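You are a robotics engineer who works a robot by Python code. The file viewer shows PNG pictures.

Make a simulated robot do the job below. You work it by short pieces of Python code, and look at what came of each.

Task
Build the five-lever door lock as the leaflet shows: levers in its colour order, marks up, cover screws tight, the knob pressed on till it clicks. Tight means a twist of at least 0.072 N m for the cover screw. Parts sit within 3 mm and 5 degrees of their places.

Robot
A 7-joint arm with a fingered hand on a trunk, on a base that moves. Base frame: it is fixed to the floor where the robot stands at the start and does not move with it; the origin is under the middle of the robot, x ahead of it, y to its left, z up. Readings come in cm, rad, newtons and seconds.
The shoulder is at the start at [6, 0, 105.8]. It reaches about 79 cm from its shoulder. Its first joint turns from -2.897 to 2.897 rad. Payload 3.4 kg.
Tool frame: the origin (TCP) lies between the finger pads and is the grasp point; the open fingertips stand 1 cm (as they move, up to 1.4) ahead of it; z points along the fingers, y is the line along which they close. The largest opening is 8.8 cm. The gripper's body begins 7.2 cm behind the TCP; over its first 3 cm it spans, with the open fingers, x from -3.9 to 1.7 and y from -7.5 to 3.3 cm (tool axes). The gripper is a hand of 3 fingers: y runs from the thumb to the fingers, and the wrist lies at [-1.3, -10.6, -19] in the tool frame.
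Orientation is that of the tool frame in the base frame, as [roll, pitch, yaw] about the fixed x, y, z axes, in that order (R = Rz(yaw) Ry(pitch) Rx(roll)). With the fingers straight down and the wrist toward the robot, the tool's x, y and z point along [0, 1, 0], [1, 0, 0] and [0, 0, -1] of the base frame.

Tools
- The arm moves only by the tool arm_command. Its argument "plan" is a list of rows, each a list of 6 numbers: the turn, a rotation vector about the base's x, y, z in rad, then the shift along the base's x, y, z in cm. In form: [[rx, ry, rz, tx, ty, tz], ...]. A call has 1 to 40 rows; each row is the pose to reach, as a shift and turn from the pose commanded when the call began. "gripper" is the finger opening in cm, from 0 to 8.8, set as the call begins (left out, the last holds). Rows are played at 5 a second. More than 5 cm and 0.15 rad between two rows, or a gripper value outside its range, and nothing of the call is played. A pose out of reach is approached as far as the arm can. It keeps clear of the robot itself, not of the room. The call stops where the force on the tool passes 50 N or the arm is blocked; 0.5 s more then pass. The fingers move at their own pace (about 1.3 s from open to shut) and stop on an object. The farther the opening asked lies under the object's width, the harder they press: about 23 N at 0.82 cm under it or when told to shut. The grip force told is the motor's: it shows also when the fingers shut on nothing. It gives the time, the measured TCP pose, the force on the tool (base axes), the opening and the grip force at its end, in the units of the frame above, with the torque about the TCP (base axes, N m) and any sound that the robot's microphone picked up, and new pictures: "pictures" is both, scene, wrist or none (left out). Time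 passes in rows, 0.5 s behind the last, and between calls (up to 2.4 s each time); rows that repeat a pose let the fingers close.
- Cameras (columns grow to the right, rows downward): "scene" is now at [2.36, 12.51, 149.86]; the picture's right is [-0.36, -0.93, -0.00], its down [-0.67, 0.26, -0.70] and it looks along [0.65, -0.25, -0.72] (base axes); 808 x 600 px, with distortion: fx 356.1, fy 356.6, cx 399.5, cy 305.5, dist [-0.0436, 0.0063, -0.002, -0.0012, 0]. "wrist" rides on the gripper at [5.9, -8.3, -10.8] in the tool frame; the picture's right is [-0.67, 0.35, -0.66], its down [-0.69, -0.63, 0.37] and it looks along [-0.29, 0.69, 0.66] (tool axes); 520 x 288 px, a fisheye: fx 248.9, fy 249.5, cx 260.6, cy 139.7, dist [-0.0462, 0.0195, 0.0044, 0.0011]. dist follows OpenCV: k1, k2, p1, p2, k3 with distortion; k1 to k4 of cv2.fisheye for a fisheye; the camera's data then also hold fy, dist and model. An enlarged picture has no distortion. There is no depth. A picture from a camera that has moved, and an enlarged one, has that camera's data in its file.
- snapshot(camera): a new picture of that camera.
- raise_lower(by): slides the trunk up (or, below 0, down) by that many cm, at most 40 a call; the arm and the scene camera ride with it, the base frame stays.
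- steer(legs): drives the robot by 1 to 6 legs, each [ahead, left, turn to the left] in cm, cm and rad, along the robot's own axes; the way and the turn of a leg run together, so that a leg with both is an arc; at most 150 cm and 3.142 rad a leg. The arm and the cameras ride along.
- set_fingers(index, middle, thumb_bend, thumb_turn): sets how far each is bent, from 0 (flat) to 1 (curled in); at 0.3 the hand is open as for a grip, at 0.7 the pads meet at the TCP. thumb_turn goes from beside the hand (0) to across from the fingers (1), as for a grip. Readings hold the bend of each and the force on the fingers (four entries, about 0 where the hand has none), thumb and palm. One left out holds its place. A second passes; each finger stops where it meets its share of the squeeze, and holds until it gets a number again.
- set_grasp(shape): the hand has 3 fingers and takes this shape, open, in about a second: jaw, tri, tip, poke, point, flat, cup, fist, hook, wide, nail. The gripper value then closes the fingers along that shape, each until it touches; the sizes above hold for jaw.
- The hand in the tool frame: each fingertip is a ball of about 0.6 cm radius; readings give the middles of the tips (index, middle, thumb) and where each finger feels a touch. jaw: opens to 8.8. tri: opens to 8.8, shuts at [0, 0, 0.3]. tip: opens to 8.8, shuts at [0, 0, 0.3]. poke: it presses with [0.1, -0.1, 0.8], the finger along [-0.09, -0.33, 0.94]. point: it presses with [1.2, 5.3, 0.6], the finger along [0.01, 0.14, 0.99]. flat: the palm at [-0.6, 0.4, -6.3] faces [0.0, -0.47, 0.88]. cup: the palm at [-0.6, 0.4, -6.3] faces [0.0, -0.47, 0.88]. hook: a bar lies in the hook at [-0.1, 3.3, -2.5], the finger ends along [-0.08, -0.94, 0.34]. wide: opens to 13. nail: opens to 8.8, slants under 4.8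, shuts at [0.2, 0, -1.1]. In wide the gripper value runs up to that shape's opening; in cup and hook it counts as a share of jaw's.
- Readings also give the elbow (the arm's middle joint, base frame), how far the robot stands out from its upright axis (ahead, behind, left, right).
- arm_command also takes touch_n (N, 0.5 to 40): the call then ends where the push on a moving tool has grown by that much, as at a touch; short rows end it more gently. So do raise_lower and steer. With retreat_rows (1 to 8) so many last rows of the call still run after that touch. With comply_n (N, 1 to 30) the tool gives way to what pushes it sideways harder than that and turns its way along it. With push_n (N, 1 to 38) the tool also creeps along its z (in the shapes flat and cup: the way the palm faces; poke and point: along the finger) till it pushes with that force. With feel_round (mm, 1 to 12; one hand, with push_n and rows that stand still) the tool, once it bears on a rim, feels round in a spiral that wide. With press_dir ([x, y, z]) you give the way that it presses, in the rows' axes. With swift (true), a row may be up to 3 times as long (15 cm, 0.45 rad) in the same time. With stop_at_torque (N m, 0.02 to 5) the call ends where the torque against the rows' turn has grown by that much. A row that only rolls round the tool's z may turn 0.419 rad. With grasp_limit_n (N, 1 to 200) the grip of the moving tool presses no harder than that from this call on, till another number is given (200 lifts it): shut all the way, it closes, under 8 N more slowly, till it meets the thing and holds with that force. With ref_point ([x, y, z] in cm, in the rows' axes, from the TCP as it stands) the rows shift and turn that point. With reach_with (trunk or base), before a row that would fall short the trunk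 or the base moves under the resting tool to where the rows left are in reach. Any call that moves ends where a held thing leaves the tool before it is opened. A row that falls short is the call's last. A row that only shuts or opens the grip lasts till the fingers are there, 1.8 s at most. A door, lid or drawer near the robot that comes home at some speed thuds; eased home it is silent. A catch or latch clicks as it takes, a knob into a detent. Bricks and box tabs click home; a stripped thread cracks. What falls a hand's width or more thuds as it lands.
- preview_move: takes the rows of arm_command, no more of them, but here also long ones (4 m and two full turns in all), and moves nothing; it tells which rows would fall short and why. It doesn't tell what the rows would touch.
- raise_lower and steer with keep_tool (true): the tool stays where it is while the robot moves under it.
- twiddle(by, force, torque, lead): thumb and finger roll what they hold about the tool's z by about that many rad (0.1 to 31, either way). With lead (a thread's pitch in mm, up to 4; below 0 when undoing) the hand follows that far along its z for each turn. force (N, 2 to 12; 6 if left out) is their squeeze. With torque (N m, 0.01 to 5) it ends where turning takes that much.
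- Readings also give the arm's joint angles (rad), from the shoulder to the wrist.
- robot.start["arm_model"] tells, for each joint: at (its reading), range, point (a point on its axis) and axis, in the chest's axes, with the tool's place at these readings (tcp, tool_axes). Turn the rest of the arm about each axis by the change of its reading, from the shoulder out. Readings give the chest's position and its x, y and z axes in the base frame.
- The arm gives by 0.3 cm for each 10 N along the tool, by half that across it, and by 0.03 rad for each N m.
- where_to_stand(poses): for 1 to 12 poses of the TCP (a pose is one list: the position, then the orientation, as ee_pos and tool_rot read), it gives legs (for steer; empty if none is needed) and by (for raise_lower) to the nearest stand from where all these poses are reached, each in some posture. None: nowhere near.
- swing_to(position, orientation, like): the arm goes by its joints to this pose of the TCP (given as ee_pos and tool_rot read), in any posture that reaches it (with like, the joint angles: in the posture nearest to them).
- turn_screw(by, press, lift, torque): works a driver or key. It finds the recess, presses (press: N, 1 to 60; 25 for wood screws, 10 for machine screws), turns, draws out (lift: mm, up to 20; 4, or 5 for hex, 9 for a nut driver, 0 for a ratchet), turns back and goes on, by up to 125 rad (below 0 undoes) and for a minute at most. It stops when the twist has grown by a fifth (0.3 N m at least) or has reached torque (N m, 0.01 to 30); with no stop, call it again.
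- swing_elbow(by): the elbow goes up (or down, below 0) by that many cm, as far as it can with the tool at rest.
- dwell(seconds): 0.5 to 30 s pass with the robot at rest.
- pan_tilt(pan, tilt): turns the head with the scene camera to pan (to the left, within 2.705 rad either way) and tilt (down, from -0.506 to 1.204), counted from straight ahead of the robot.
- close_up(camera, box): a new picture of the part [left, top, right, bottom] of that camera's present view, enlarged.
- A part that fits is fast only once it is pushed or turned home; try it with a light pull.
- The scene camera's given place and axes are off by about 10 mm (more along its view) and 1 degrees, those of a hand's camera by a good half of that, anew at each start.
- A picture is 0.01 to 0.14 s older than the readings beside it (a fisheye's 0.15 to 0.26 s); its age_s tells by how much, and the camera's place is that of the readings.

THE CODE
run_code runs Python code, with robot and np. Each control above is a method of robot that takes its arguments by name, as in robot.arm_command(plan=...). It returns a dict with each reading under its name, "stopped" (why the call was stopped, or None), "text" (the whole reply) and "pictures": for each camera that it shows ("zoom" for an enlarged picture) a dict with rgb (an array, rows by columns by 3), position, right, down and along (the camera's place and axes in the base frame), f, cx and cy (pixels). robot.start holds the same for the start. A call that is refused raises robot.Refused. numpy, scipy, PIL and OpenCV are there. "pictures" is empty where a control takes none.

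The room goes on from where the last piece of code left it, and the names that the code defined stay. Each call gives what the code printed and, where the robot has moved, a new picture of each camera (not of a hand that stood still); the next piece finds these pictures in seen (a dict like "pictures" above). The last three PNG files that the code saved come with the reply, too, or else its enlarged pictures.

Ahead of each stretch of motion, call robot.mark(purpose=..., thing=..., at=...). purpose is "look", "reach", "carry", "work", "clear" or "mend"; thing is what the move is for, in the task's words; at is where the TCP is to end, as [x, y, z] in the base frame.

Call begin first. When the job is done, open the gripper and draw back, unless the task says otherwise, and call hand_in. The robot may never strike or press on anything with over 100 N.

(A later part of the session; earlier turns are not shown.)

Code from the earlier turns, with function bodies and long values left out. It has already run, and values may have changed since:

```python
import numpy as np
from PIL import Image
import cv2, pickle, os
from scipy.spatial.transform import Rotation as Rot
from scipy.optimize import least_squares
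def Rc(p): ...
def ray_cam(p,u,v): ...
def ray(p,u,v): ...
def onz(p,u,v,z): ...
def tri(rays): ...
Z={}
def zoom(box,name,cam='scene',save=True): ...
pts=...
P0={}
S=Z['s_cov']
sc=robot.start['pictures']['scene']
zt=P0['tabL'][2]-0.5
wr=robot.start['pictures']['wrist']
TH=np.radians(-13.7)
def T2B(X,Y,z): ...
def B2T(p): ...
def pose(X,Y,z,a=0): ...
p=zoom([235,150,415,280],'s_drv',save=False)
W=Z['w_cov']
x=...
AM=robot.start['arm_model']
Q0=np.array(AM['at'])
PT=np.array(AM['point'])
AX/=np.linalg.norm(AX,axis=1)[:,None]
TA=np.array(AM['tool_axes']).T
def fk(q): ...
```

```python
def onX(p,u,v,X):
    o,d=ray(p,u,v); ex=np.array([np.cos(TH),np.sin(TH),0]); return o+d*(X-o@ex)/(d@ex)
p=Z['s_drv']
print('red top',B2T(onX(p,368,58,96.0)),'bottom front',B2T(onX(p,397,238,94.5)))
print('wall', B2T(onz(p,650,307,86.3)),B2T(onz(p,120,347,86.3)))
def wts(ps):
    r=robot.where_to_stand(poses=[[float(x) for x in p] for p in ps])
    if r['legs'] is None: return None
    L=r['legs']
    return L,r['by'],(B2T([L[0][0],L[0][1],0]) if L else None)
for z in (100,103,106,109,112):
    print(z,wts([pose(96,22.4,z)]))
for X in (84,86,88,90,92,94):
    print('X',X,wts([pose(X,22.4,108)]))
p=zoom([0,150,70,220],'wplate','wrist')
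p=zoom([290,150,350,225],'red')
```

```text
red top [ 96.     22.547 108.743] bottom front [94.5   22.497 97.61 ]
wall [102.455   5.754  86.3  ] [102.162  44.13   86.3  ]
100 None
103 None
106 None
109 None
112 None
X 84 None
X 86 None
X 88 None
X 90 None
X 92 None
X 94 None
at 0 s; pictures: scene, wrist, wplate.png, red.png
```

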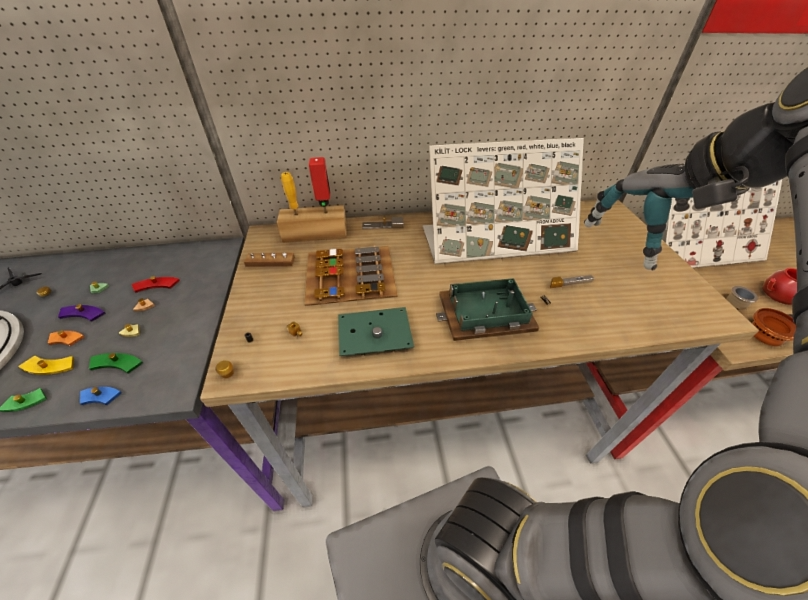

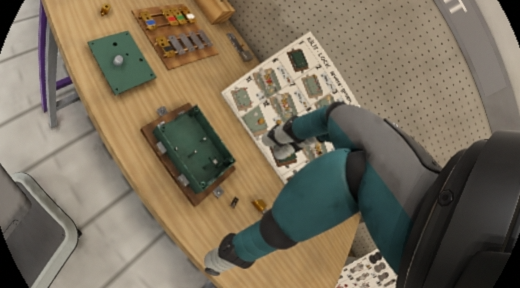

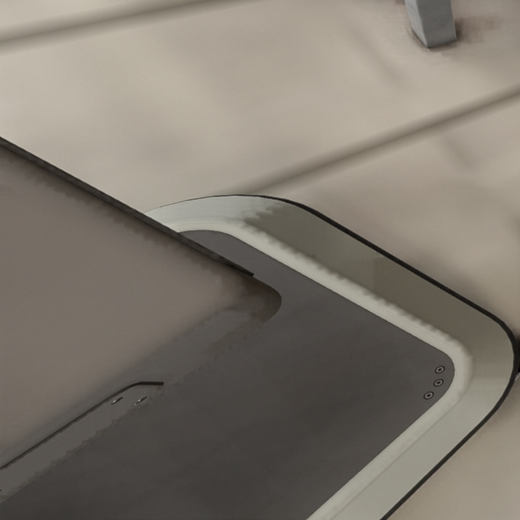

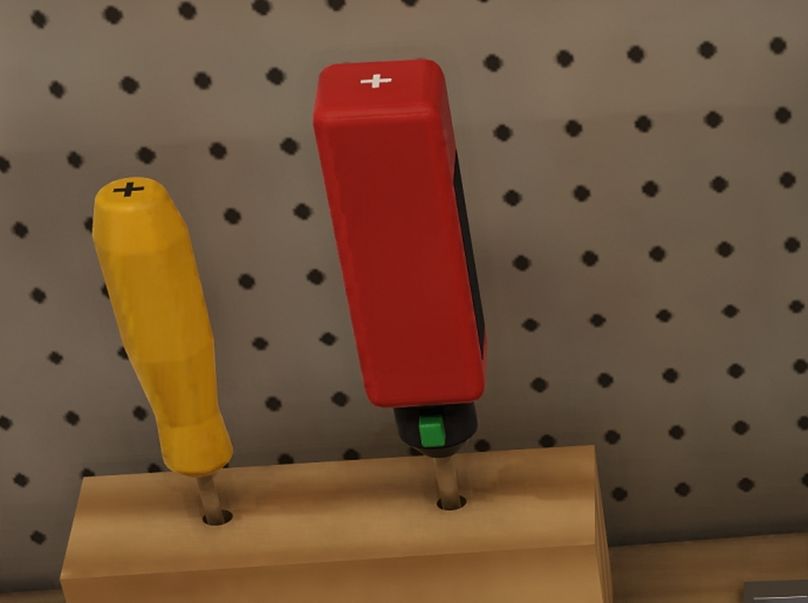

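```python
W=Z['wplate']
a=onz(W,256,278,85.8);print('top corner',a, onz(W,60,385,85.8), onz(W,0,140,85.8))
for z in (84,83,82,81,80,79): print(z,onz(W,283,308,z),onz(W,200,362,z))
def Rt(rpy): return Rot.from_euler('xyz',rpy).as_matrix()
cur=robot.start
def prev(pos,R,r0=None):
    r0=r0 or cur
    dR=Rot.from_matrix(R@Rt(r0['tool_rot']).T).as_rotvec()
    return robot.preview_move(plan=[[float(x) for x in list(dR)+list(np.array(pos)-np.array(r0['ee_pos']))]])
Rd=Rt([np.pi,0,np.pi/2])
for z in (88,99,104,110):
    for x in (64,68,70,72,74):
        r=prev([x,0,z],Rd);print(z,x,r['text'][:260].replace('\n',' | '))
```

```text
top corner [17.498 -9.328 85.8  ] [11.857 -8.711 85.8  ] [17.532  1.262 85.8  ]
84 [ 16.947 -10.807  84.   ] [ 14.001 -10.7    84.   ]
83 [ 16.913 -10.586  83.   ] [ 13.909 -10.478  83.   ]
82 [ 16.879 -10.366  82.   ] [ 13.816 -10.256  82.   ]
81 [ 16.845 -10.146  81.   ] [ 13.724 -10.033  81.   ]
80 [16.811 -9.926 80.   ] [13.632 -9.811 80.   ]
79 [16.778 -9.705 79.   ] [13.539 -9.589 79.   ]
88 64 every row is in reach | fingertips at the last pose, as now bent (base frame): [[69.0, 0.6, 87.7], [69.1, -0.8, 87.6], [59.1, 0.1, 87.8]]
88 68 every row is in reach | fingertips at the last pose, as now bent (base frame): [[73.0, 0.6, 87.7], [73.1, -0.8, 87.6], [63.1, 0.1, 87.8]]
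88 70 every row is in reach | fingertips at the last pose, as now bent (base frame): [[75.0, 0.6, 87.7], [75.1, -0.8, 87.6], [65.1, 0.1, 87.8]]
88 72 every row is in reach | fingertips at the last pose, as now bent (base frame): [[77.0, 0.6, 87.7], [77.1, -0.8, 87.6], [67.1, 0.1, 87.8]]
88 74 every row is in reach | fingertips at the last pose, as now bent (base frame): [[79.0, 0.6, 87.7], [79.1, -0.8, 87.6], [69.1, 0.1, 87.8]]
99 64 every row is in reach | fingertips at the last pose, as now bent (base frame): [[69.0, 0.6, 98.7], [69.1, -0.8, 98.6], [59.1, 0.1, 98.8]]
99 68 every row is in reach | fingertips at the last pose, as now bent (base frame): [[73.0, 0.6, 98.7], [73.1, -0.8, 98.6], [63.1, 0.1, 98.8]]
99 70 every row is in reach | fingertips at the last pose, as now bent (base frame): [[75.0, 0.6, 98.7], [75.1, -0.8, 98.6], [65.1, 0.1, 98.8]]
99 72 every row is in reach | fingertips at the last pose, as now bent (base frame): [[77.0, 0.6, 98.7], [77.1, -0.8, 98.6], [67.1, 0.1, 98.8]]
99 74 would fall short: row 1 (row 1: the arm is stretched; short by 1.9 cm and 0.0 rad; no clear posture reaches the last pose from here; it does with the base 10.0 cm ahead and 0.0 to the left; it does with the tool turned by [0.367, -0.367, 0.0] rad about the bas
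104 64 every row is in reach | fingertips at the last pose, as now bent (base frame): [[69.0, 0.6, 103.7], [69.1, -0.8, 103.6], [59.1, 0.1, 103.8]]
104 68 every row is in reach | fingertips at the last pose, as now bent (base frame): [[73.0, 0.6, 103.7], [73.1, -0.8, 103.6], [63.1, 0.1, 103.8]]
104 70 every row is in reach | fingertips at the last pose, as now bent (base frame): [[75.0, 0.6, 103.7], [75.1, -0.8, 103.6], [65.1, 0.1, 103.8]]
104 72 would fall short: row 1 (row 1: the arm is stretched; short by 0.8 cm and 0.0 rad; the last pose is in reach with the trunk moved by 5.0 cm; with reach_with the robot looks for a place from which the rows are in reach) | fingertips at the last pose, as now bent 
104 74 would fall short: row 1 (row 1: the arm is stretched; short by 3.7 cm and 0.0 rad; no clear posture reaches the last pose from here; it does with the base 10.0 cm ahead and 0.0 to the left; it does with the tool turned by [0.367, -0.367, 0.0] rad about the bas
110 64 every row is in reach | fingertips at the last pose, as now bent (base frame): [[69.0, 0.6, 109.7], [69.1, -0.8, 109.6], [59.1, 0.1, 109.8]]
110 68 every row is in reach | fingertips at the last pose, as now bent (base frame): [[73.0, 0.6, 109.7], [73.1, -0.8, 109.6], [63.1, 0.1, 109.8]]
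110 70 would fall short: row 1 (row 1: the arm is stretched; short by 1.2 cm and 0.0 rad; the last pose is in reach with the trunk moved by 5.0 cm; with reach_with the robot looks for a place from which the rows are in reach) | fingertips at the last pose, as now bent 
110 72 would fall short: row 1 (row 1: the arm is stretched; short by 4.1 cm and 0.0 rad; no clear posture reaches the last pose from here; it does with the base 10.0 cm ahead and 0.0 to the left; it does with the tool turned by [0.367, -0.367, 0.0] rad about the bas
110 74 would fall short: row 1 (row 1: the arm is stretched; short by 6.9 cm and 0.0 rad; no clear posture reaches the last pose from here; it does with the base 10.0 cm ahead and 0.0 to the left; it does with the tool turned by [0.0, -0.524, 0.0] rad about the base
at 0 s; pictures: scene, wrist
```

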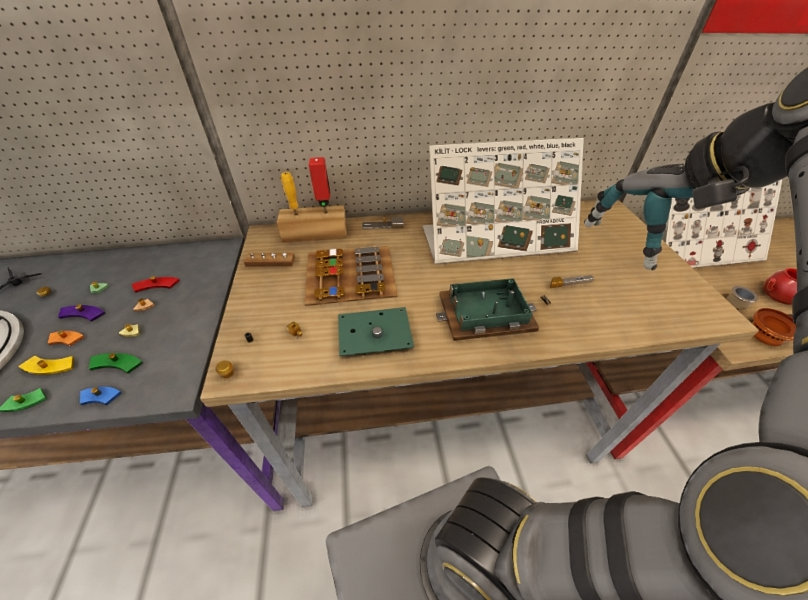

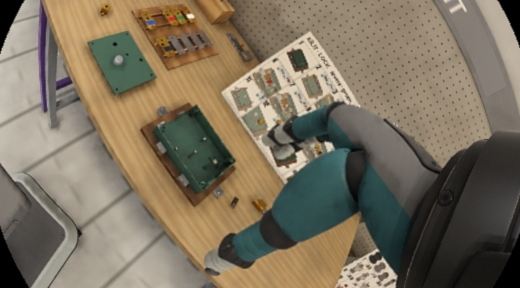

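```python
print('plate top corner',tri([ray(Z['under'],502,318),ray(Z['wplate'],252,278)]))
def leg_to(X,Y,hd,r):
    x,y,h=r['robot x, y, heading']; t=T2B(X,Y,0)[:2]-[x,y]
    c,s=np.cos(h),np.sin(h); d=np.array([c*t[0]+s*t[1],-s*t[0]+c*t[1]]); th=hd-h
    if abs(th)<1e-4: return [float(d[0]),float(d[1]),0.]
    V=np.array([[np.sin(th),-(1-np.cos(th))],[1-np.cos(th),np.sin(th)]])/th
    a=np.linalg.solve(V,d); return [float(a[0]),float(a[1]),float(th)]
L=leg_to(20,4,TH,cur);print(L)
robot.mark(purpose='reach',thing='latch',at=[float(v) for v in T2B(47,-24,123.6)])
cur=robot.steer(legs=[L]);print(cur['text'])
```

```text
plate top corner (array([17.359, -9.858, 87.996]), [0.13996009396284081, 0.13996009396285142])
[20.385324615834904, 1.822109133414468, -0.24011010752322315]
time_s: 1.9
ee_pos: [39.67, -34.29, 123.51]
tool_rot: [3.14, 0.0, 1.328]
ft_force: [0.6, -0.4, 0.0]
wrist_torque: [0.03, -0.01, 0.0]
width: 8.74
grip_force: 0.1
shape: jaw
bend: [0.3, 0.3, 0.3, 0.97]
finger forces: [0.0, 0.0, 0.0, 0.0, 0.0, 0.1]
fingertips: [[0.42, 4.94, 0.24], [-0.95, 5.02, 0.27], [0.01, -5.0, 0.12]]
joint angles: [-0.504, -0.515, -1.148, 1.407, -0.059, 1.436, -0.723]
elbow: [15.72, -8.04, 129.29]
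trunk travel left (down, up): [-53.1, 5.9]
robot x, y, heading: [20.36, -0.58, -0.244]
stands out: [33.3, 27.3, 26.5, 34.2]
chest position: [20.22, -0.69, 105.79]
chest axes: [[0.9704, -0.2414, 0.0007], [0.2414, 0.9704, 0.0], [-0.0007, 0.0002, 1.0]]
head pan, tilt: [-0.37, 0.801]
at 2 s; pictures: scene, wrist
```

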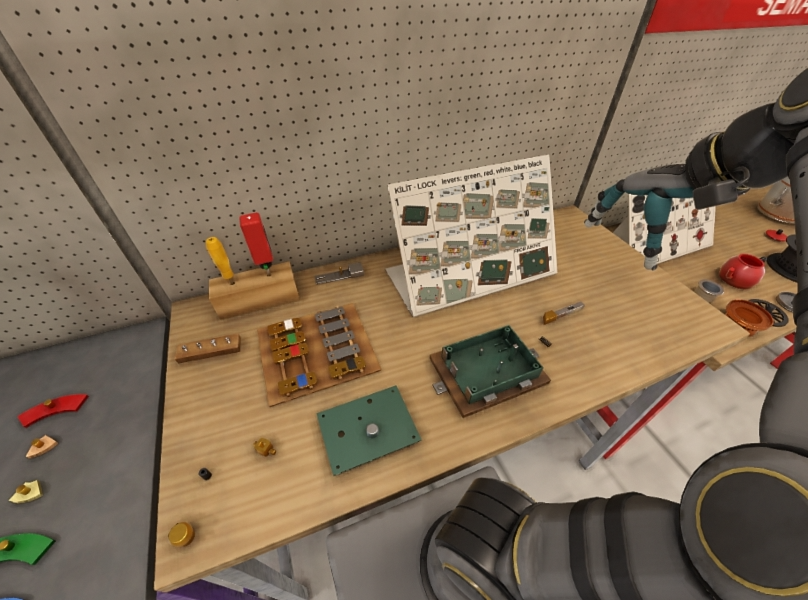

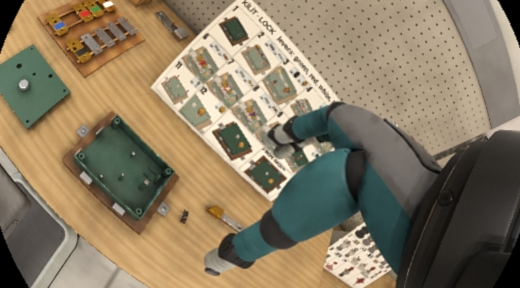

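```python
def proj(p,P):
    P=np.atleast_2d(np.array(P,float)); q=(P-np.array(p['position']))@Rc(p)
    if p.get('dist') is not None:
        K=np.array([[p['f'],0,p['cx']],[0,p.get('fy',p['f']),p['cy']],[0,0,1.]])
        if 'fish' in str(p.get('model','')):
            uv,_=cv2.fisheye.projectPoints(q.reshape(-1,1,3),np.zeros(3),np.zeros(3),K,np.array(p['dist'],float)[:4])
        else: uv,_=cv2.projectPoints(q.reshape(-1,1,3),np.zeros(3),np.zeros(3),K,np.array(p['dist'],float))
        return uv.reshape(-1,2)
    return np.c_[p['f']*q[:,0]/q[:,2]+p['cx'],p['f']*q[:,1]/q[:,2]+p['cy']]
for k in Z: Z[k].setdefault('stand',0); Z[k].setdefault('cam','scene' if Z[k]['rgb'].shape[1]==808 else 'wrist')
STAND=1
os.makedirs('im',exist_ok=True)
def zoom(box,name,cam='scene',save=True):
    r=robot.close_up(camera=cam,box=[int(round(b)) for b in box])
    p=r['pictures']['zoom']; p['cam']=cam; p['stand']=STAND; p['ee']=np.array(cur['ee_pos']); p['Rt']=Rt(cur['tool_rot']); Z[name]=p
    if save: Image.fromarray(p['rgb']).save(name+'.png')
    return p
p=zoom([425,318,555,418],'s1_case');print(p['f'])
p=zoom([60,105,185,235],'w1_case','wrist');print(p['f'])
p=zoom([525,293,597,355],'s1_latch');print(p['f'])
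```

```text
2110.1
611.9
3408.8
at 2 s; pictures: s1_case.png, w1_case.png, s1_latch.png
```

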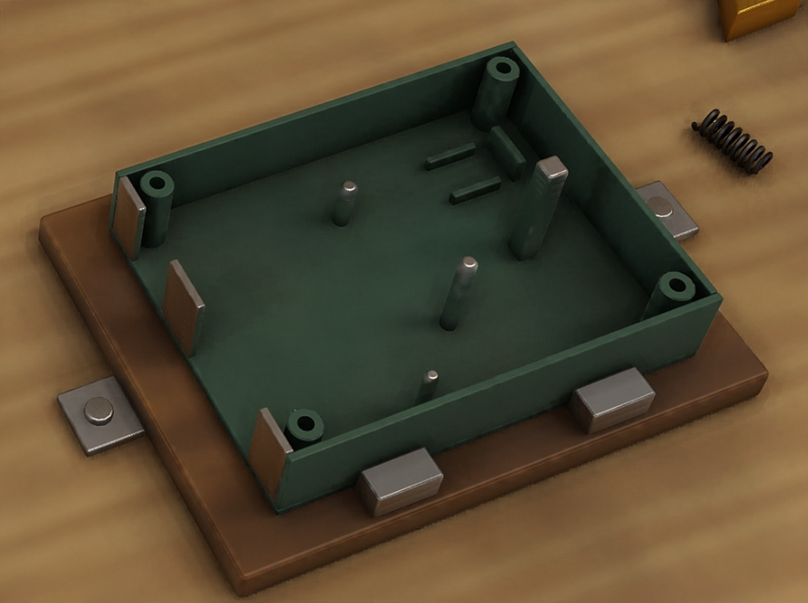

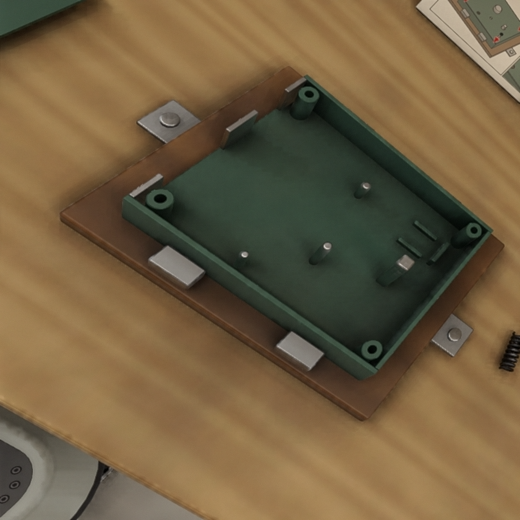

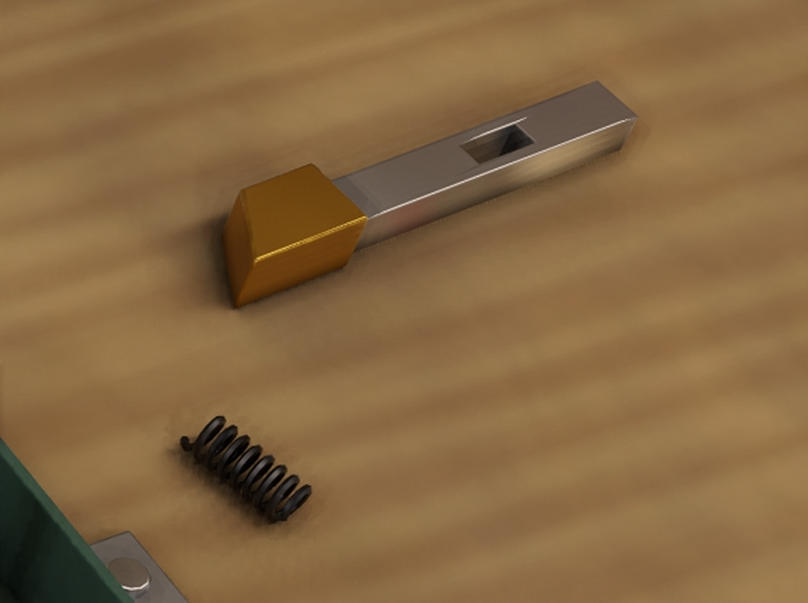

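```python
p=zoom([255,298,385,408],'s1_rack');print(p['f'])
p=zoom([310,380,430,480],'s1_cov');print(p['f'])
p=zoom([308,250,372,298],'s1_bolt');print(p['f'])
```

```text
1931.6
2097.3
4465.4
at 2 s; pictures: s1_rack.png, s1_cov.png, s1_bolt.png
```

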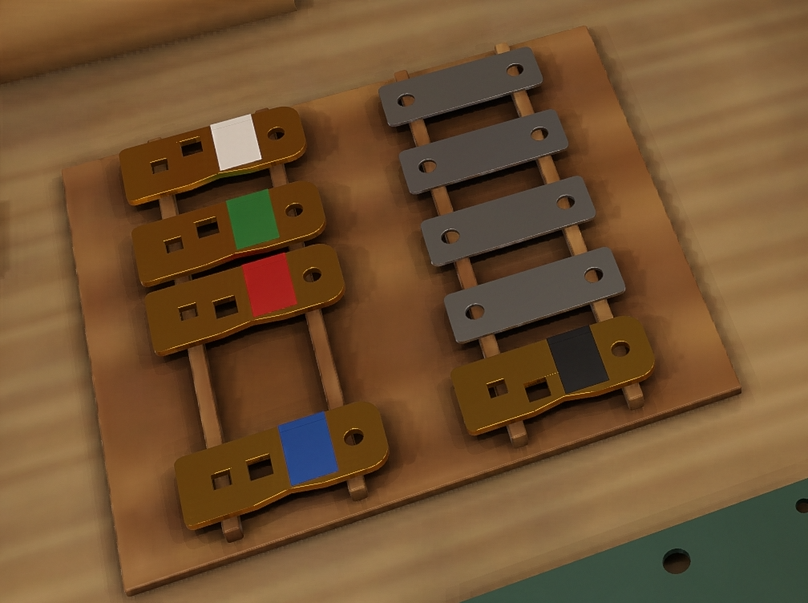

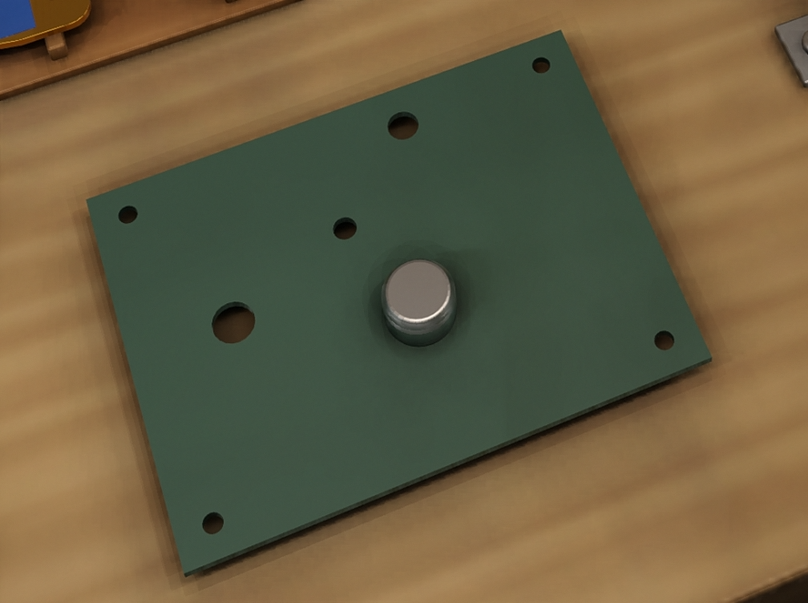

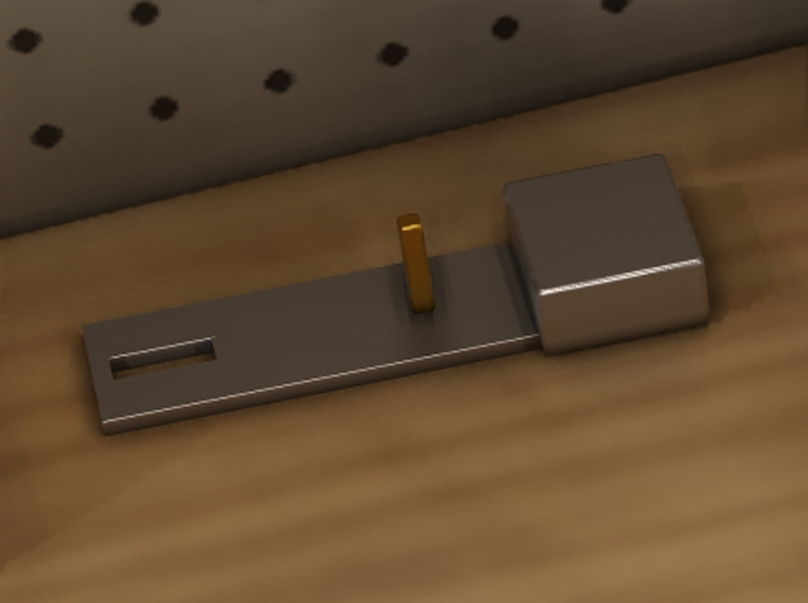

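```python
p=zoom([45,0,145,80],'w1_rack','wrist');print(p['f'])
p=zoom([0,42,80,132],'w1_cov','wrist');print(p['f'])
p=zoom([172,180,248,250],'w1_latch','wrist');print(p['f'])
```

```text
546.1
246.9
1462.1
at 2 s; pictures: w1_rack.png, w1_cov.png, w1_latch.png
```

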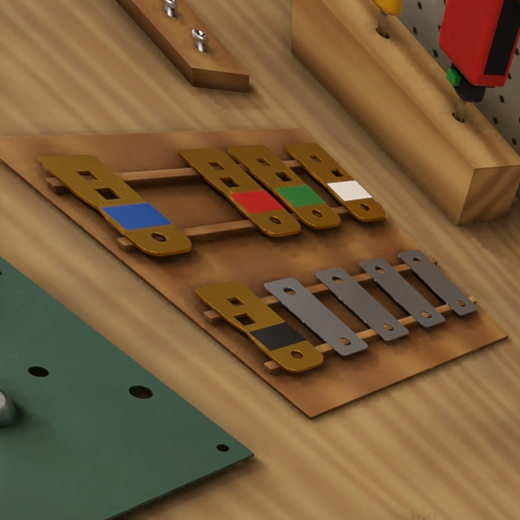

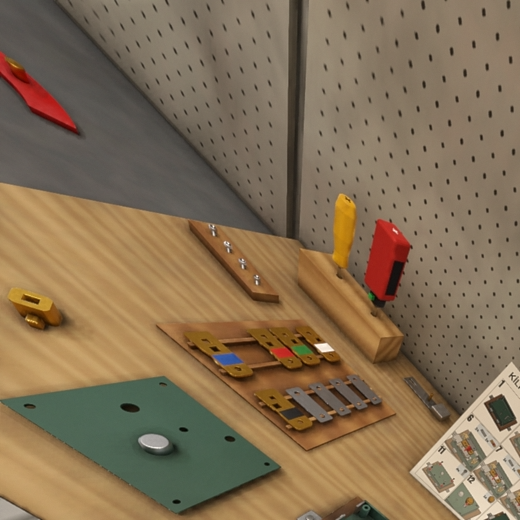

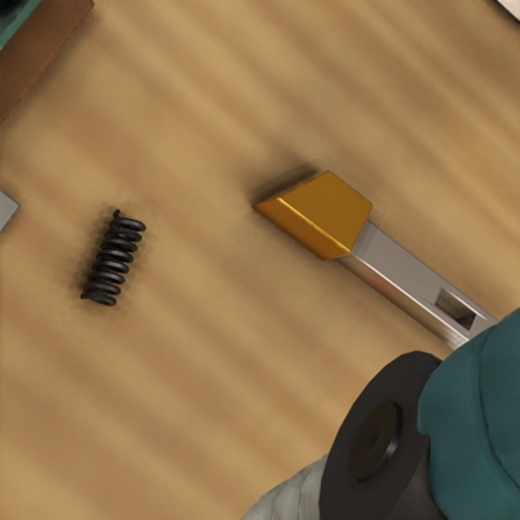

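```python
p=zoom([190,425,280,490],'s1_foll');print(p['f'])
p=zoom([170,205,310,370],'s1_drv');print(p['f'])
p=zoom([148,0,200,48],'w1_bolt','wrist');print(p['f'])
p=zoom([150,510,214,558],'s1_knob',save=False)
p=zoom([172,324,244,372],'s1_scr',save=False)
```

```text
3051.9
1279.9
1712.6
at 2 s; pictures: s1_foll.png, s1_drv.png, w1_bolt.png
```

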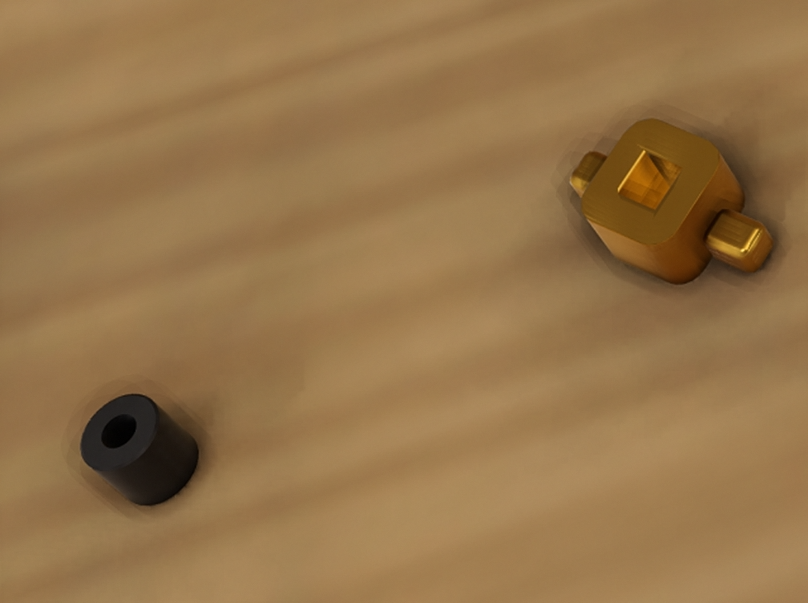

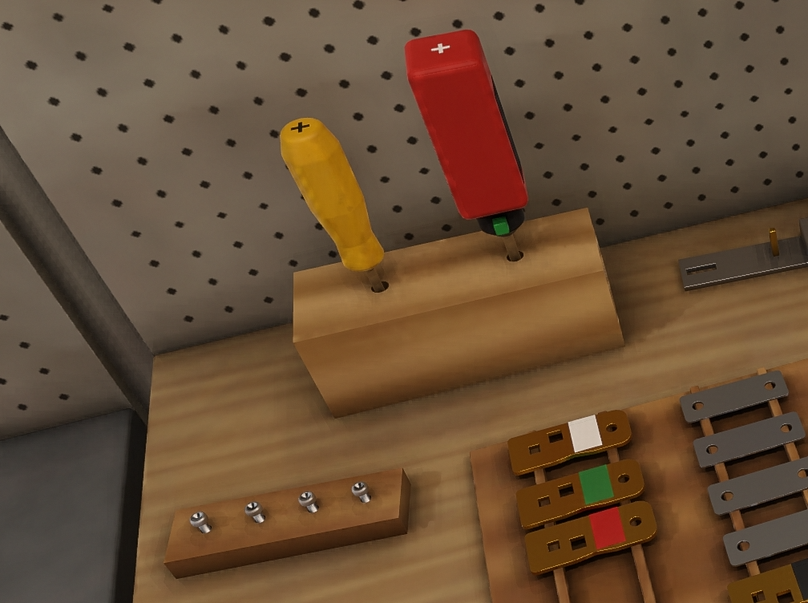

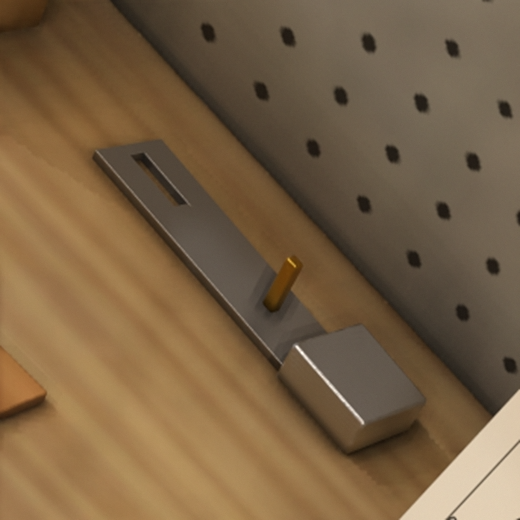

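```python
from scipy.ndimage import map_coordinates, gaussian_filter
from PIL import ImageDraw
OBS={}
def add(img,d,sig=1.0):
    for k,v in d.items(): OBS[(img,k)]=(float(v[0]),float(v[1]),sig)
def montage(items,fn='m',half=22,sc_=5,cols=5):
    tiles=[]
    for it in items:
        img,k=it[0],it[1]; u,v=(OBS[(img,k)][:2] if len(it)==2 else it[2])
        M=np.array([[sc_,0,half*sc_-u*sc_],[0,sc_,half*sc_-v*sc_]],float)
        t=cv2.warpAffine(Z[img]['rgb'],M,(2*half*sc_,2*half*sc_),flags=cv2.INTER_CUBIC)
        t=(255*(t/255.)**0.7).astype(np.uint8)
        c=half*sc_
        for a,b in (((c-8,c),(c+8,c)),((c,c-8),(c,c+8))): cv2.line(t,a,b,(255,0,0),1)
        cv2.putText(t,img+':'+k,(2,12),cv2.FONT_HERSHEY_SIMPLEX,0.42,(255,255,0),1)
        tiles.append(t)
    while len(tiles)%cols: tiles.append(np.zeros_like(tiles[0]))
    Image.fromarray(np.vstack([np.hstack(tiles[i:i+cols]) for i in range(0,len(tiles),cols)])).save(fn+'.png')
add('s_case',{k:v[0] for k,v in pts.items()});add('w_case',{k:v[1] for k,v in pts.items()})
add('s1_case',dict(bBL=(157,183),bBR=(503,68),bFL=(305,424),bFR=(677,285),pinL=(349,186),piv=(470,262),small=(432,375),sq=(552,165),tabL=(98,409),tabR=(660,207)))
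add('w1_case',dict(bBL=(309,94),bBR=(473,230),bFL=(160,198),bFR=(372,349),pinL=(366,186),piv=(327,246),small=(245,255),sq=(405,262),tabL=(170,120),tabR=(455,335)))
add('s_cov',dict(cFL=(129,476),cBL=(115,169),cBR=(642,112),cFR=(703,408),cknob=(421,288),cbig=(206,294),cpiv=(360,229),ckey=(458,141)))
add('w_cov',dict(cFL=(124,260),cBL=(239,253),cBR=(326,370),cFR=(229,396),cknob=(225,320),cbig=(205,275),cpiv=(249,309),ckey=(292,329),scr1=(316,75),scr4=(351,134),hole_y=(449,140),hole_r=(483,190),bush=(59,47),foll=(146,147)))
add('s1_cov',dict(cFL=(213,523),cBL=(128,214),cBR=(541,65),cFR=(664,340),cknob=(418,290),cbig=(233,322),cpiv=(345,228),ckey=(403,125)))
add('w1_cov',dict(cFL=(30,406),cBL=(163,384),cBR=(266,464),cFR=(177,502),cbig=(130,408),cpiv=(183,429),ckey=(230,439),cknob=(154,441),redtop=(395,231),yeltop=(348,199),foll=(31,298)))
add('s1_rack',dict(Wp=(276,134),Gp=(294,210),Rp=(312,275),Bp=(353,437),Kp=(621,349),S1l=(475,312),S1r=(594,275),S2l=(451,237),S2r=(566,202),S3l=(428,167),S3r=(540,134),S4l=(406,101),S4r=(515,70)))
add('w1_rack',dict(Wp=(365,206),Gp=(316,212),Rp=(275,221),Bp=(159,237),Kp=(297,355),S1l=(289,290),S1r=(345,341),S2l=(338,278),S2r=(392,327),S3l=(379,269),S3r=(426,314),S4l=(416,261),S4r=(461,303),scr4=(200,35),hole_y=(383,32),hole_r=(460,116),cpiv=(38,371),ckey=(141,392),cBR=(222,448)))
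add('s_drv',dict(yeltop=(230,119),redtop=(368,58),hole_y=(280,301),hole_r=(410,293),scr1=(81,479),scr4=(226,478)))
add('s1_drv',dict(yeltop=(301,127),redtop=(440,48),hole_y=(380,286),hole_r=(515,256),scr1=(198,518),scr4=(360,487)))
add('s1_foll',dict(bush=(119,431),foll=(649,180)))
add('s1_latch',dict(La=(255,262),Lb=(366,217),Lc=(313,164),Ld=(242,190),Ls1=(461,145),Ls2=(479,164),Ls3=(534,142),Ls4=(516,124)),2)
add('w1_latch',dict(La=(280,197),Lb=(350,252),Lc=(372,205),Ld=(329,171),Ls1=(447,288),Ls2=(436,305),Ls3=(469,331),Ls4=(478,314)),2)
montage([k for k in OBS if k[0] in('s1_case','w1_case')],'m1',half=16,sc_=5)
montage([k for k in OBS if k[0] in('s_case','w_case')],'m2',half=16,sc_=5)
montage([k for k in OBS if k[0] in('s1_latch','w1_latch')],'m3',half=25,sc_=4,cols=4)
```

```text
at 2 s; pictures: m1.png, m2.png, m3.png
```

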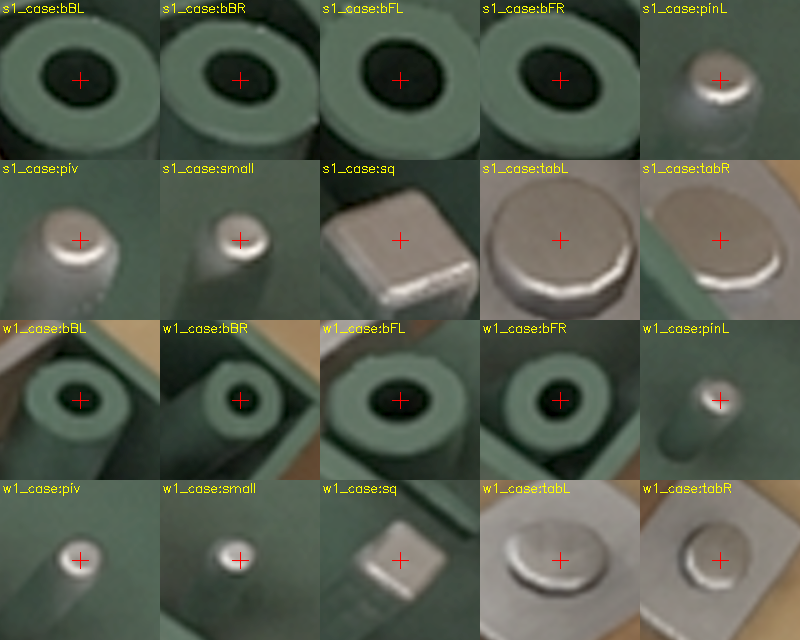

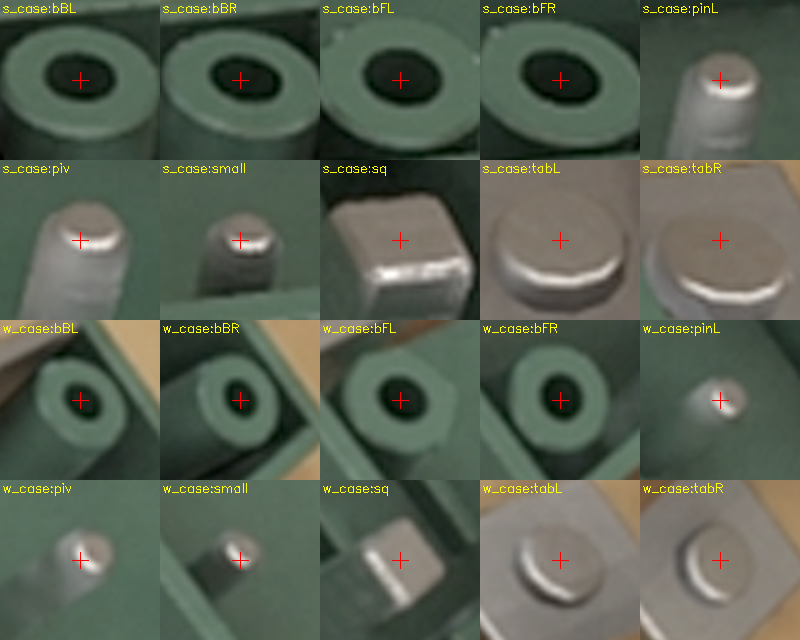

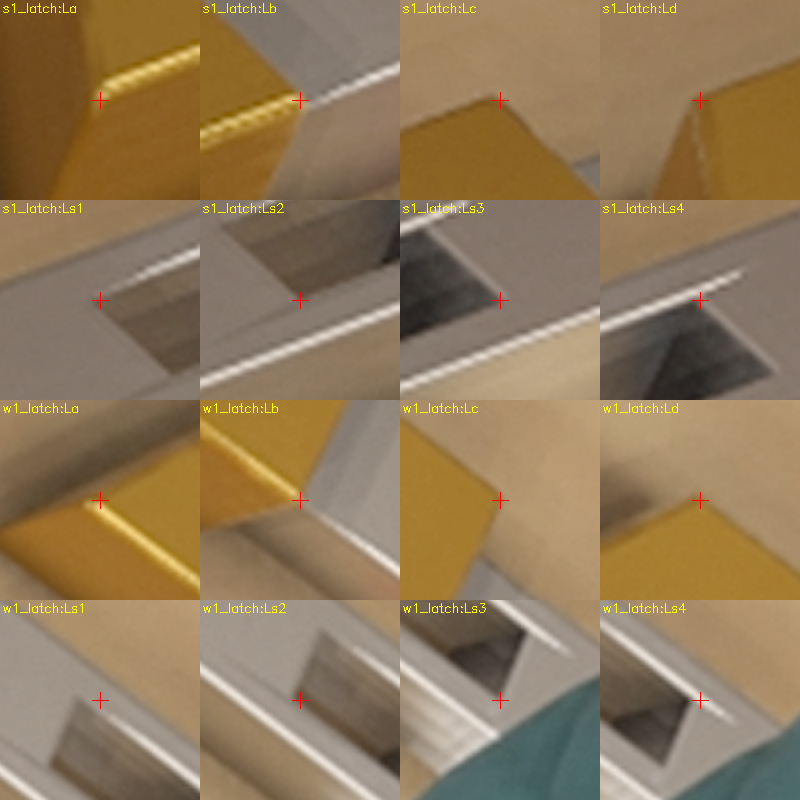

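```python
def nudge(img,d,s=5):
    for k,(a,b) in d.items():
        u,v,sg=OBS[(img,k)];OBS[(img,k)]=(u+a/s,v+b/s,sg)
nudge('s1_case',dict(bBL=(0,-3),bBR=(0,-3),bFL=(2,-4),bFR=(0,-3),pinL=(0,-6),piv=(-4,-6),small=(1,-5),sq=(0,3),tabL=(0,-4),tabR=(-6,-4)))
nudge('w1_case',dict(bBL=(-1,-1),bBR=(2,0),bFL=(-2,1),bFR=(-1,-1),pinL=(-2,-4),piv=(0,-3),small=(-4,-5),sq=(3,-1),tabL=(-3,-5),tabR=(-2,-4)))
nudge('s_case',dict(bBL=(0,-3),bBR=(5,-1),bFL=(2,-3),bFR=(0,-3),pinL=(9,-7),piv=(10,-15),small=(5,-8),sq=(-2,-5),tabL=(0,-2),tabR=(2,14)))
nudge('w_case',dict(bBL=(3,0),bBR=(0,0),bFL=(3,-2),bFR=(0,-2),pinL=(7,-2),piv=(14,-9),small=(1,-9),sq=(6,1),tabL=(3,3),tabR=(2,3)))
nudge('w1_latch',dict(La=(-13,3),Ls1=(-22,-2),Ls2=(-5,-2),Ls3=(0,-3),Ls4=(-10,0)),4)
nudge('s1_latch',dict(La=(0,-6),Lc=(-2,-4)),4)
def E2(a): c,s=np.cos(a),np.sin(a); return np.array([[c,-s,0],[s,c,0],[0,0,1.]])
CAL={'scene':np.zeros(6),'wrist':np.zeros(6)}; ST={1:np.zeros(3)}; PTS={}; IMC={}
STC={0:np.zeros(3),1:np.array([20.3,-.6,0])}
REF=1
def campose(p,cal=None,st=None,imc=None):
    c=(cal or CAL)[p['cam']]; R0=p.get('R0')
    if R0 is None: R0=p['R0']=Rc(p)
    R=R0@Rot.from_rotvec(c[:3]).as_matrix(); o=np.array(p['position'])+R0@c[3:]
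    s=(st or ST).get(p['stand'],np.zeros(3))
    if np.any(s):
        E=E2(s[2]); c0=STC[p['stand']]; o=c0+E@(o-c0)+[s[0],s[1],0]; R=E@R
    return o,R
def cray(img,u,v):
    p=Z[img] if isinstance(img,str) else img; o,R=campose(p); return o,R@ray_cam(p,u,v)
def cproj(img,P):
    p=Z[img] if isinstance(img,str) else img; o,R=campose(p)
    q=dict(p);q['position']=o;q['right'],q['down'],q['along']=R.T; return proj(q,P)
def conz(img,u,v,z):
    o,d=cray(img,u,v); return o+d*(z-o[2])/d[2]
LEVEL=[['bBL','bBR','bFL','bFR'],['cFL','cBL','cBR','cFR','cbig','cpiv','ckey'],['Wp','Gp','Rp','Bp','Kp'],['S1l','S1r','S2l','S2r','S3l','S3r','S4l','S4r'],['tabL','tabR'],['scr1','scr4'],['hole_y','hole_r']]
ZFIX={}; TOOLOBS=[]
def BA(verbose=True,sst=(0.3,0.3,0.004)):
    names=sorted({k for (_,k) in OBS if sum(1 for (_,k2) in OBS if k2==k)>=2})
    obs=[(i,k,*OBS[(i,k)]) for (i,k) in OBS if k in names]
    for k in names:
        if k not in PTS: PTS[k]=tri([cray(i,u,v) for (i,k2,u,v,s) in obs if k2==k])[0]
    stands=sorted({Z[i]['stand'] for i,*_ in obs}-{REF}); idx={k:n for n,k in enumerate(names)}
    imgs=sorted({o[0] for o in obs}); by={i:[o for o in obs if o[0]==i] for i in imgs}
    pre={i:(np.array([idx[o[1]] for o in by[i]]),np.array([ray_cam(Z[i],o[2],o[3]) for o in by[i]]),np.array([o[4] for o in by[i]])) for i in imgs}
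    # one small pose error for each arm/head rest (shared by its pictures)
    gk=lambda p:(p['cam'],tuple(np.round(p['position'],2)),tuple(np.round(p['along'],3)))
    groups=sorted({gk(Z[i]) for i in imgs}); gi={i:groups.index(gk(Z[i])) for i in imgs}
    n0=12+3*len(stands); n1=n0+6*len(groups)
    x0=np.r_[CAL['scene'],CAL['wrist'],np.concatenate([ST.get(s,np.zeros(3)) for s in stands]+[[]]),np.zeros(6*len(groups)),np.concatenate([PTS[k] for k in names])]
    def un(x):
        cal={'scene':x[:6],'wrist':x[6:12]}; st={s:x[12+3*n:15+3*n] for n,s in enumerate(stands)}; st[REF]=np.zeros(3)
        return cal,st,x[n0:n1].reshape(-1,6),x[n1:].reshape(-1,3)
    def res(x,det=False):
        cal,st,g,P=un(x); out=[];D={}
        for i in imgs:
            p=Z[i]; o,R=campose(p,cal,st); ii,d,sg=pre[i]
            gg=g[gi[i]]; o=o+gg[3:]; R=Rot.from_rotvec(gg[:3]).as_matrix()@R
            q=(P[ii]-o)@R; q/=np.linalg.norm(q,axis=1)[:,None]
            e=(q[:,:2]/q[:,2:]-d[:,:2]/d[:,2:])*p['f']*(d[:,2:]**2 if p.get('dist') is not None else 1)
            D[i]=e; out.append((e/sg[:,None]).ravel())
        if det: return D
        out+= [cal['scene'][:3]/0.012,cal['scene'][3:]/np.array([.7,.7,1.2]),cal['wrist'][:3]/0.008,cal['wrist'][3:]/np.array([.4,.4,.7])]
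        out+= [st[s]/np.array(sst) for s in stands]
        out+= [(g[:,:3]/GS[0]).ravel(),(g[:,3:]/GS[1]).ravel()]
        for L in LEVEL:
            z=np.array([P[idx[k],2] for k in L if k in idx])
            if len(z)>1: out.append((z-z.mean())/0.02)
        for k,(z,s) in ZFIX.items():
            if k in idx: out.append([(P[idx[k],2]-z)/s])
        for fn in TOOLOBS: out.append(fn(cal,st,{k:P[idx[k]] for k in names}))
        return np.concatenate(out)
    r=least_squares(res,x0,loss='soft_l1',f_scale=2.0,x_scale='jac')
    cal,st,g,P=un(r.x); CAL.update({k:v.copy() for k,v in cal.items()}); ST.update(st)
    for k in names: PTS[k]=P[idx[k]].copy()
    C=np.linalg.pinv(r.jac.T@r.jac); sd=np.sqrt(np.diag(C))
    global PSD; PSD={k:sd[n1+3*idx[k]:n1+3*idx[k]+3] for k in names}
    if verbose:
        print('scene',CAL['scene'][:3]*57.3,CAL['scene'][3:],'sd',sd[:3]*57.3,sd[3:6]);print('wrist',CAL['wrist'][:3]*57.3,CAL['wrist'][3:],'sd',sd[6:9]*57.3,sd[9:12]);print('stands',{k:v for k,v in ST.items()})
        print('rest errors max',np.abs(g[:,:3]).max()*57.3,np.abs(g[:,3:]).max())
        D=res(r.x,True)
        for i in imgs:
            n=np.linalg.norm(D[i],axis=1); print(i,'rms %.2f'%np.sqrt((n**2).mean()),[(by[i][j][1],D[i][j].round(1).tolist()) for j in np.where(n>2.5*pre[i][2])[0]])
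GS=[0.0007,0.02]
BA()
for k in PTS: print(k,B2T(PTS[k]),PSD[k])
```

```text
scene [0.312 0.115 0.339] [0.161 0.318 0.374] sd [0.12  0.275 0.276] [0.516 0.401 0.713]
wrist [ 0.149  0.103 -0.066] [ 0.065 -0.123 -0.087] sd [0.257 0.181 0.266] [0.348 0.345 0.579]
stands {1: array([0., 0., 0.]), 0: array([-0.038,  0.049,  0.   ])}
rest errors max 0.02865967133811948 0.0071388898684133315
s1_case rms 0.32 []
s1_cov rms 0.27 []
s1_drv rms 0.58 []
s1_foll rms 0.09 []
s1_latch rms 0.22 []
s1_rack rms 0.51 []
s_case rms 0.27 []
s_cov rms 0.32 []
s_drv rms 0.41 []
w1_case rms 0.33 []
w1_cov rms 0.56 []
w1_latch rms 0.32 []
w1_rack rms 0.93 [('S2r', [-2.5, -0.1])]
w_case rms 0.38 []
w_cov rms 0.95 [('cknob', [0.8, -2.5])]
Bp [65.507 18.675 88.659] [0.741 0.622 0.872]
Gp [77.061 18.695 88.665] [0.879 0.632 0.872]
Kp [65.574  8.386 88.66 ] [0.702 0.532 0.872]
La [ 60.53  -34.943  88.903] [0.572 0.608 0.906]
Lb [ 60.705 -38.356  88.874] [0.575 0.655 0.917]
Lc [ 62.519 -38.159  89.069] [0.592 0.662 0.916]
Ld [ 62.538 -36.133  88.9  ] [0.592 0.633 0.911]
Ls1 [ 62.002 -42.42   88.571] [0.59  0.727 0.939]
Ls2 [ 61.43  -42.569  88.383] [0.585 0.726 0.941]
Ls3 [ 61.481 -44.289  88.446] [0.587 0.757 0.949]
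Ls4 [ 62.074 -44.192  88.562] [0.593 0.758 0.948]
Rp [73.503 18.621 88.658] [0.835 0.628 0.872]
S1l [69.448 13.125 88.542] [0.764 0.574 0.873]
S1r [69.446  8.308 88.539] [0.746 0.537 0.873]
S2l [73.461 13.092 88.54 ] [0.812 0.579 0.873]
S2r [73.525  8.255 88.534] [0.796 0.544 0.873]
S3l [77.417 13.087 88.54 ] [0.861 0.585 0.873]
S3r [77.441  8.282 88.541] [0.843 0.552 0.873]
S4l [81.411 13.087 88.539] [0.912 0.593 0.873]
S4r [81.473  8.269 88.539] [0.895 0.561 0.873]
Wp [81.515 18.607 88.662] [0.936 0.637 0.872]
bBL [59.619 -9.068 91.943] [0.59  0.441 0.827]
bBR [ 59.591 -22.911  91.944] [0.563 0.479 0.827]
bFL [49.595 -9.021 91.941] [0.504 0.422 0.827]
bFR [ 49.571 -22.875  91.942] [0.484 0.449 0.827]
bush [53.57  39.112 89.322] [0.716 0.871 0.878]
cBL [56.6   18.166 88.598] [0.649 0.616 0.867]
cBR [56.706  4.349 88.601] [0.599 0.494 0.867]
cFL [46.574 18.098 88.6  ] [0.564 0.621 0.867]
cFR [46.702  4.281 88.599] [0.517 0.49  0.867]
cbig [52.006 16.034 88.6  ] [0.599 0.595 0.867]
ckey [56.337  9.254 88.599] [0.612 0.531 0.867]
cknob [50.236 10.721 90.001] [0.564 0.543 0.851]
cpiv [53.638 12.043 88.602] [0.597 0.555 0.867]
foll [54.872 29.344 89.122] [0.68  0.745 0.869]
hole_r [94.017 21.59  94.094] [1.11  0.685 0.817]
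hole_y [94.151 30.074 94.096] [1.148 0.764 0.817]
pinL [ 57.668 -15.619  90.963] [0.558 0.444 0.842]
piv [ 52.576 -16.759  92.542] [0.513 0.432 0.822]
redtop [ 94.241  21.748 109.632] [1.121 0.681 0.654]
scr1 [82.455 42.342 89.704] [1.057 0.895 0.87 ]
scr4 [81.325 33.427 89.705] [0.997 0.789 0.869]
small [ 49.938 -13.941  91.308] [0.498 0.422 0.835]
sq [ 54.202 -20.763  93.709] [0.52  0.451 0.809]
tabL [54.617 -4.74  87.789] [0.557 0.443 0.88 ]
tabR [ 54.586 -27.228  87.792] [0.518 0.494 0.88 ]
yeltop [ 93.9    30.377 106.643] [1.15  0.761 0.684]
at 2 s; pictures: none, as the robot has not moved
```

```python
def onvert(img,u,v,P):
    o,d=cray(img,u,v); t=((np.array(P)[:2]-o[:2])@d[:2])/(d[:2]@d[:2]); return o+t*d
def ortho(img,X0,X1,Y0,Y1,z,s=50,grid=True,gam=0.7):
    Xs=np.arange(X1,X0,-1/s);Ys=np.arange(Y1,Y0,-1/s)
    YY,XX=np.meshgrid(Ys,Xs); P=T2B(XX.ravel(),YY.ravel(),np.full(XX.size,z)).T
    uv=cproj(img,P).reshape(*XX.shape,2).astype(np.float32)
    t=cv2.remap(Z[img]['rgb'],uv[...,0],uv[...,1],cv2.INTER_CUBIC); t=(255*(t/255.)**gam).astype(np.uint8)
    if grid:
        for X in range(int(np.ceil(X0)),int(X1)+1):
            r=int(round((X1-X)*s)); cv2.putText(t,str(X),(0,r+4),cv2.FONT_HERSHEY_SIMPLEX,0.4,(255,255,0),1)
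            for Y in range(int(np.ceil(Y0)),int(Y1)+1):
                c=int(round((Y1-Y)*s)); cv2.line(t,(c-2,r),(c+2,r),(0,255,255),1); cv2.line(t,(c,r-2),(c,r+2),(0,255,255),1)
        for Y in range(int(np.ceil(Y0)),int(Y1)+1): cv2.putText(t,str(Y),(int(round((Y1-Y)*s))-10,10),cv2.FONT_HERSHEY_SIMPLEX,0.4,(255,255,0),1)
    return t
def sv(t,n): Image.fromarray(t).save(n+'.png')
I='s1_case'
print('piv base',B2T(onvert(I,449,323,PTS['piv'])),'pinL base',B2T(onvert(I,342,218,PTS['pinL'])),'sq base',B2T(onvert(I,524,249,PTS['sq'])))
for n,a,b in [('cornerBR',(514,41),(493,231)),('cornerFR',(722,297),(377,371)),('cornerFL',(289,459),(122,199)),('cornerBL',(117,172),(305,74)),
  ('plateMb',(173,262),(253,111)),('plateMf',(202,306),(224,130)),('plateF',(264,410),(160,175)),('plateB',(143,207),(286,90)),
  ('rib1L',(426,161),(416,220)),('rib1R',(474,146),(437,237)),('rib2L',(450,196),(398,238)),('rib2R',(499,181),(422,255)),('stopB',(496,128),(447,244)),('stopF',(524,162),(434,260))]:
    x,e=tri([cray(I,*a),cray('w1_case',*b)]);print(n,B2T(x),np.round(e,2))
sv(ortho(I,47,62,-26,-6,89.0,s=42),'o1')
sv(ortho('s1_rack',63,84,5,27,88.66,s=38),'o2')
sv(np.vstack([ortho('s1_bolt',91,97.5,-1.5,11.5,87.75,s=60),ortho('s1_latch',58.5,65,-47.5,-34.5,88.45,s=60)]),'o3')
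```

```text
piv base [ 52.516 -16.813  88.966] pinL base [ 57.612 -15.68   89.071] sq base [ 54.094 -20.854  89.072]
cornerBR [ 60.483 -24.006  91.955] [0.02 0.02]
cornerFR [ 48.728 -23.991  91.836] [0.1 0.1]
cornerFL [48.634 -7.955 91.892] [0.04 0.04]
cornerBL [60.445 -7.967 92.074] [0.04 0.04]
plateMb [56.452 -8.031 91.99 ] [0.02 0.02]
plateMf [54.462 -8.03  92.142] [0. 0.]
plateF [50.515 -8.069 91.918] [0.06 0.06]
plateB [58.789 -8.116 92.059] [0.03 0.03]
rib1L [ 58.606 -19.629  89.363] [0.09 0.09]
rib1R [ 58.506 -21.528  89.489] [0.12 0.12]
rib2L [ 56.88  -19.575  89.341] [0.02 0.02]
rib2R [ 56.928 -21.605  89.264] [0.1 0.1]
stopB [ 58.39  -22.305  90.144] [0.01 0.01]
stopF [ 56.836 -22.382  90.089] [0.09 0.09]
at 2 s; pictures: o1.png, o2.png, o3.png
```

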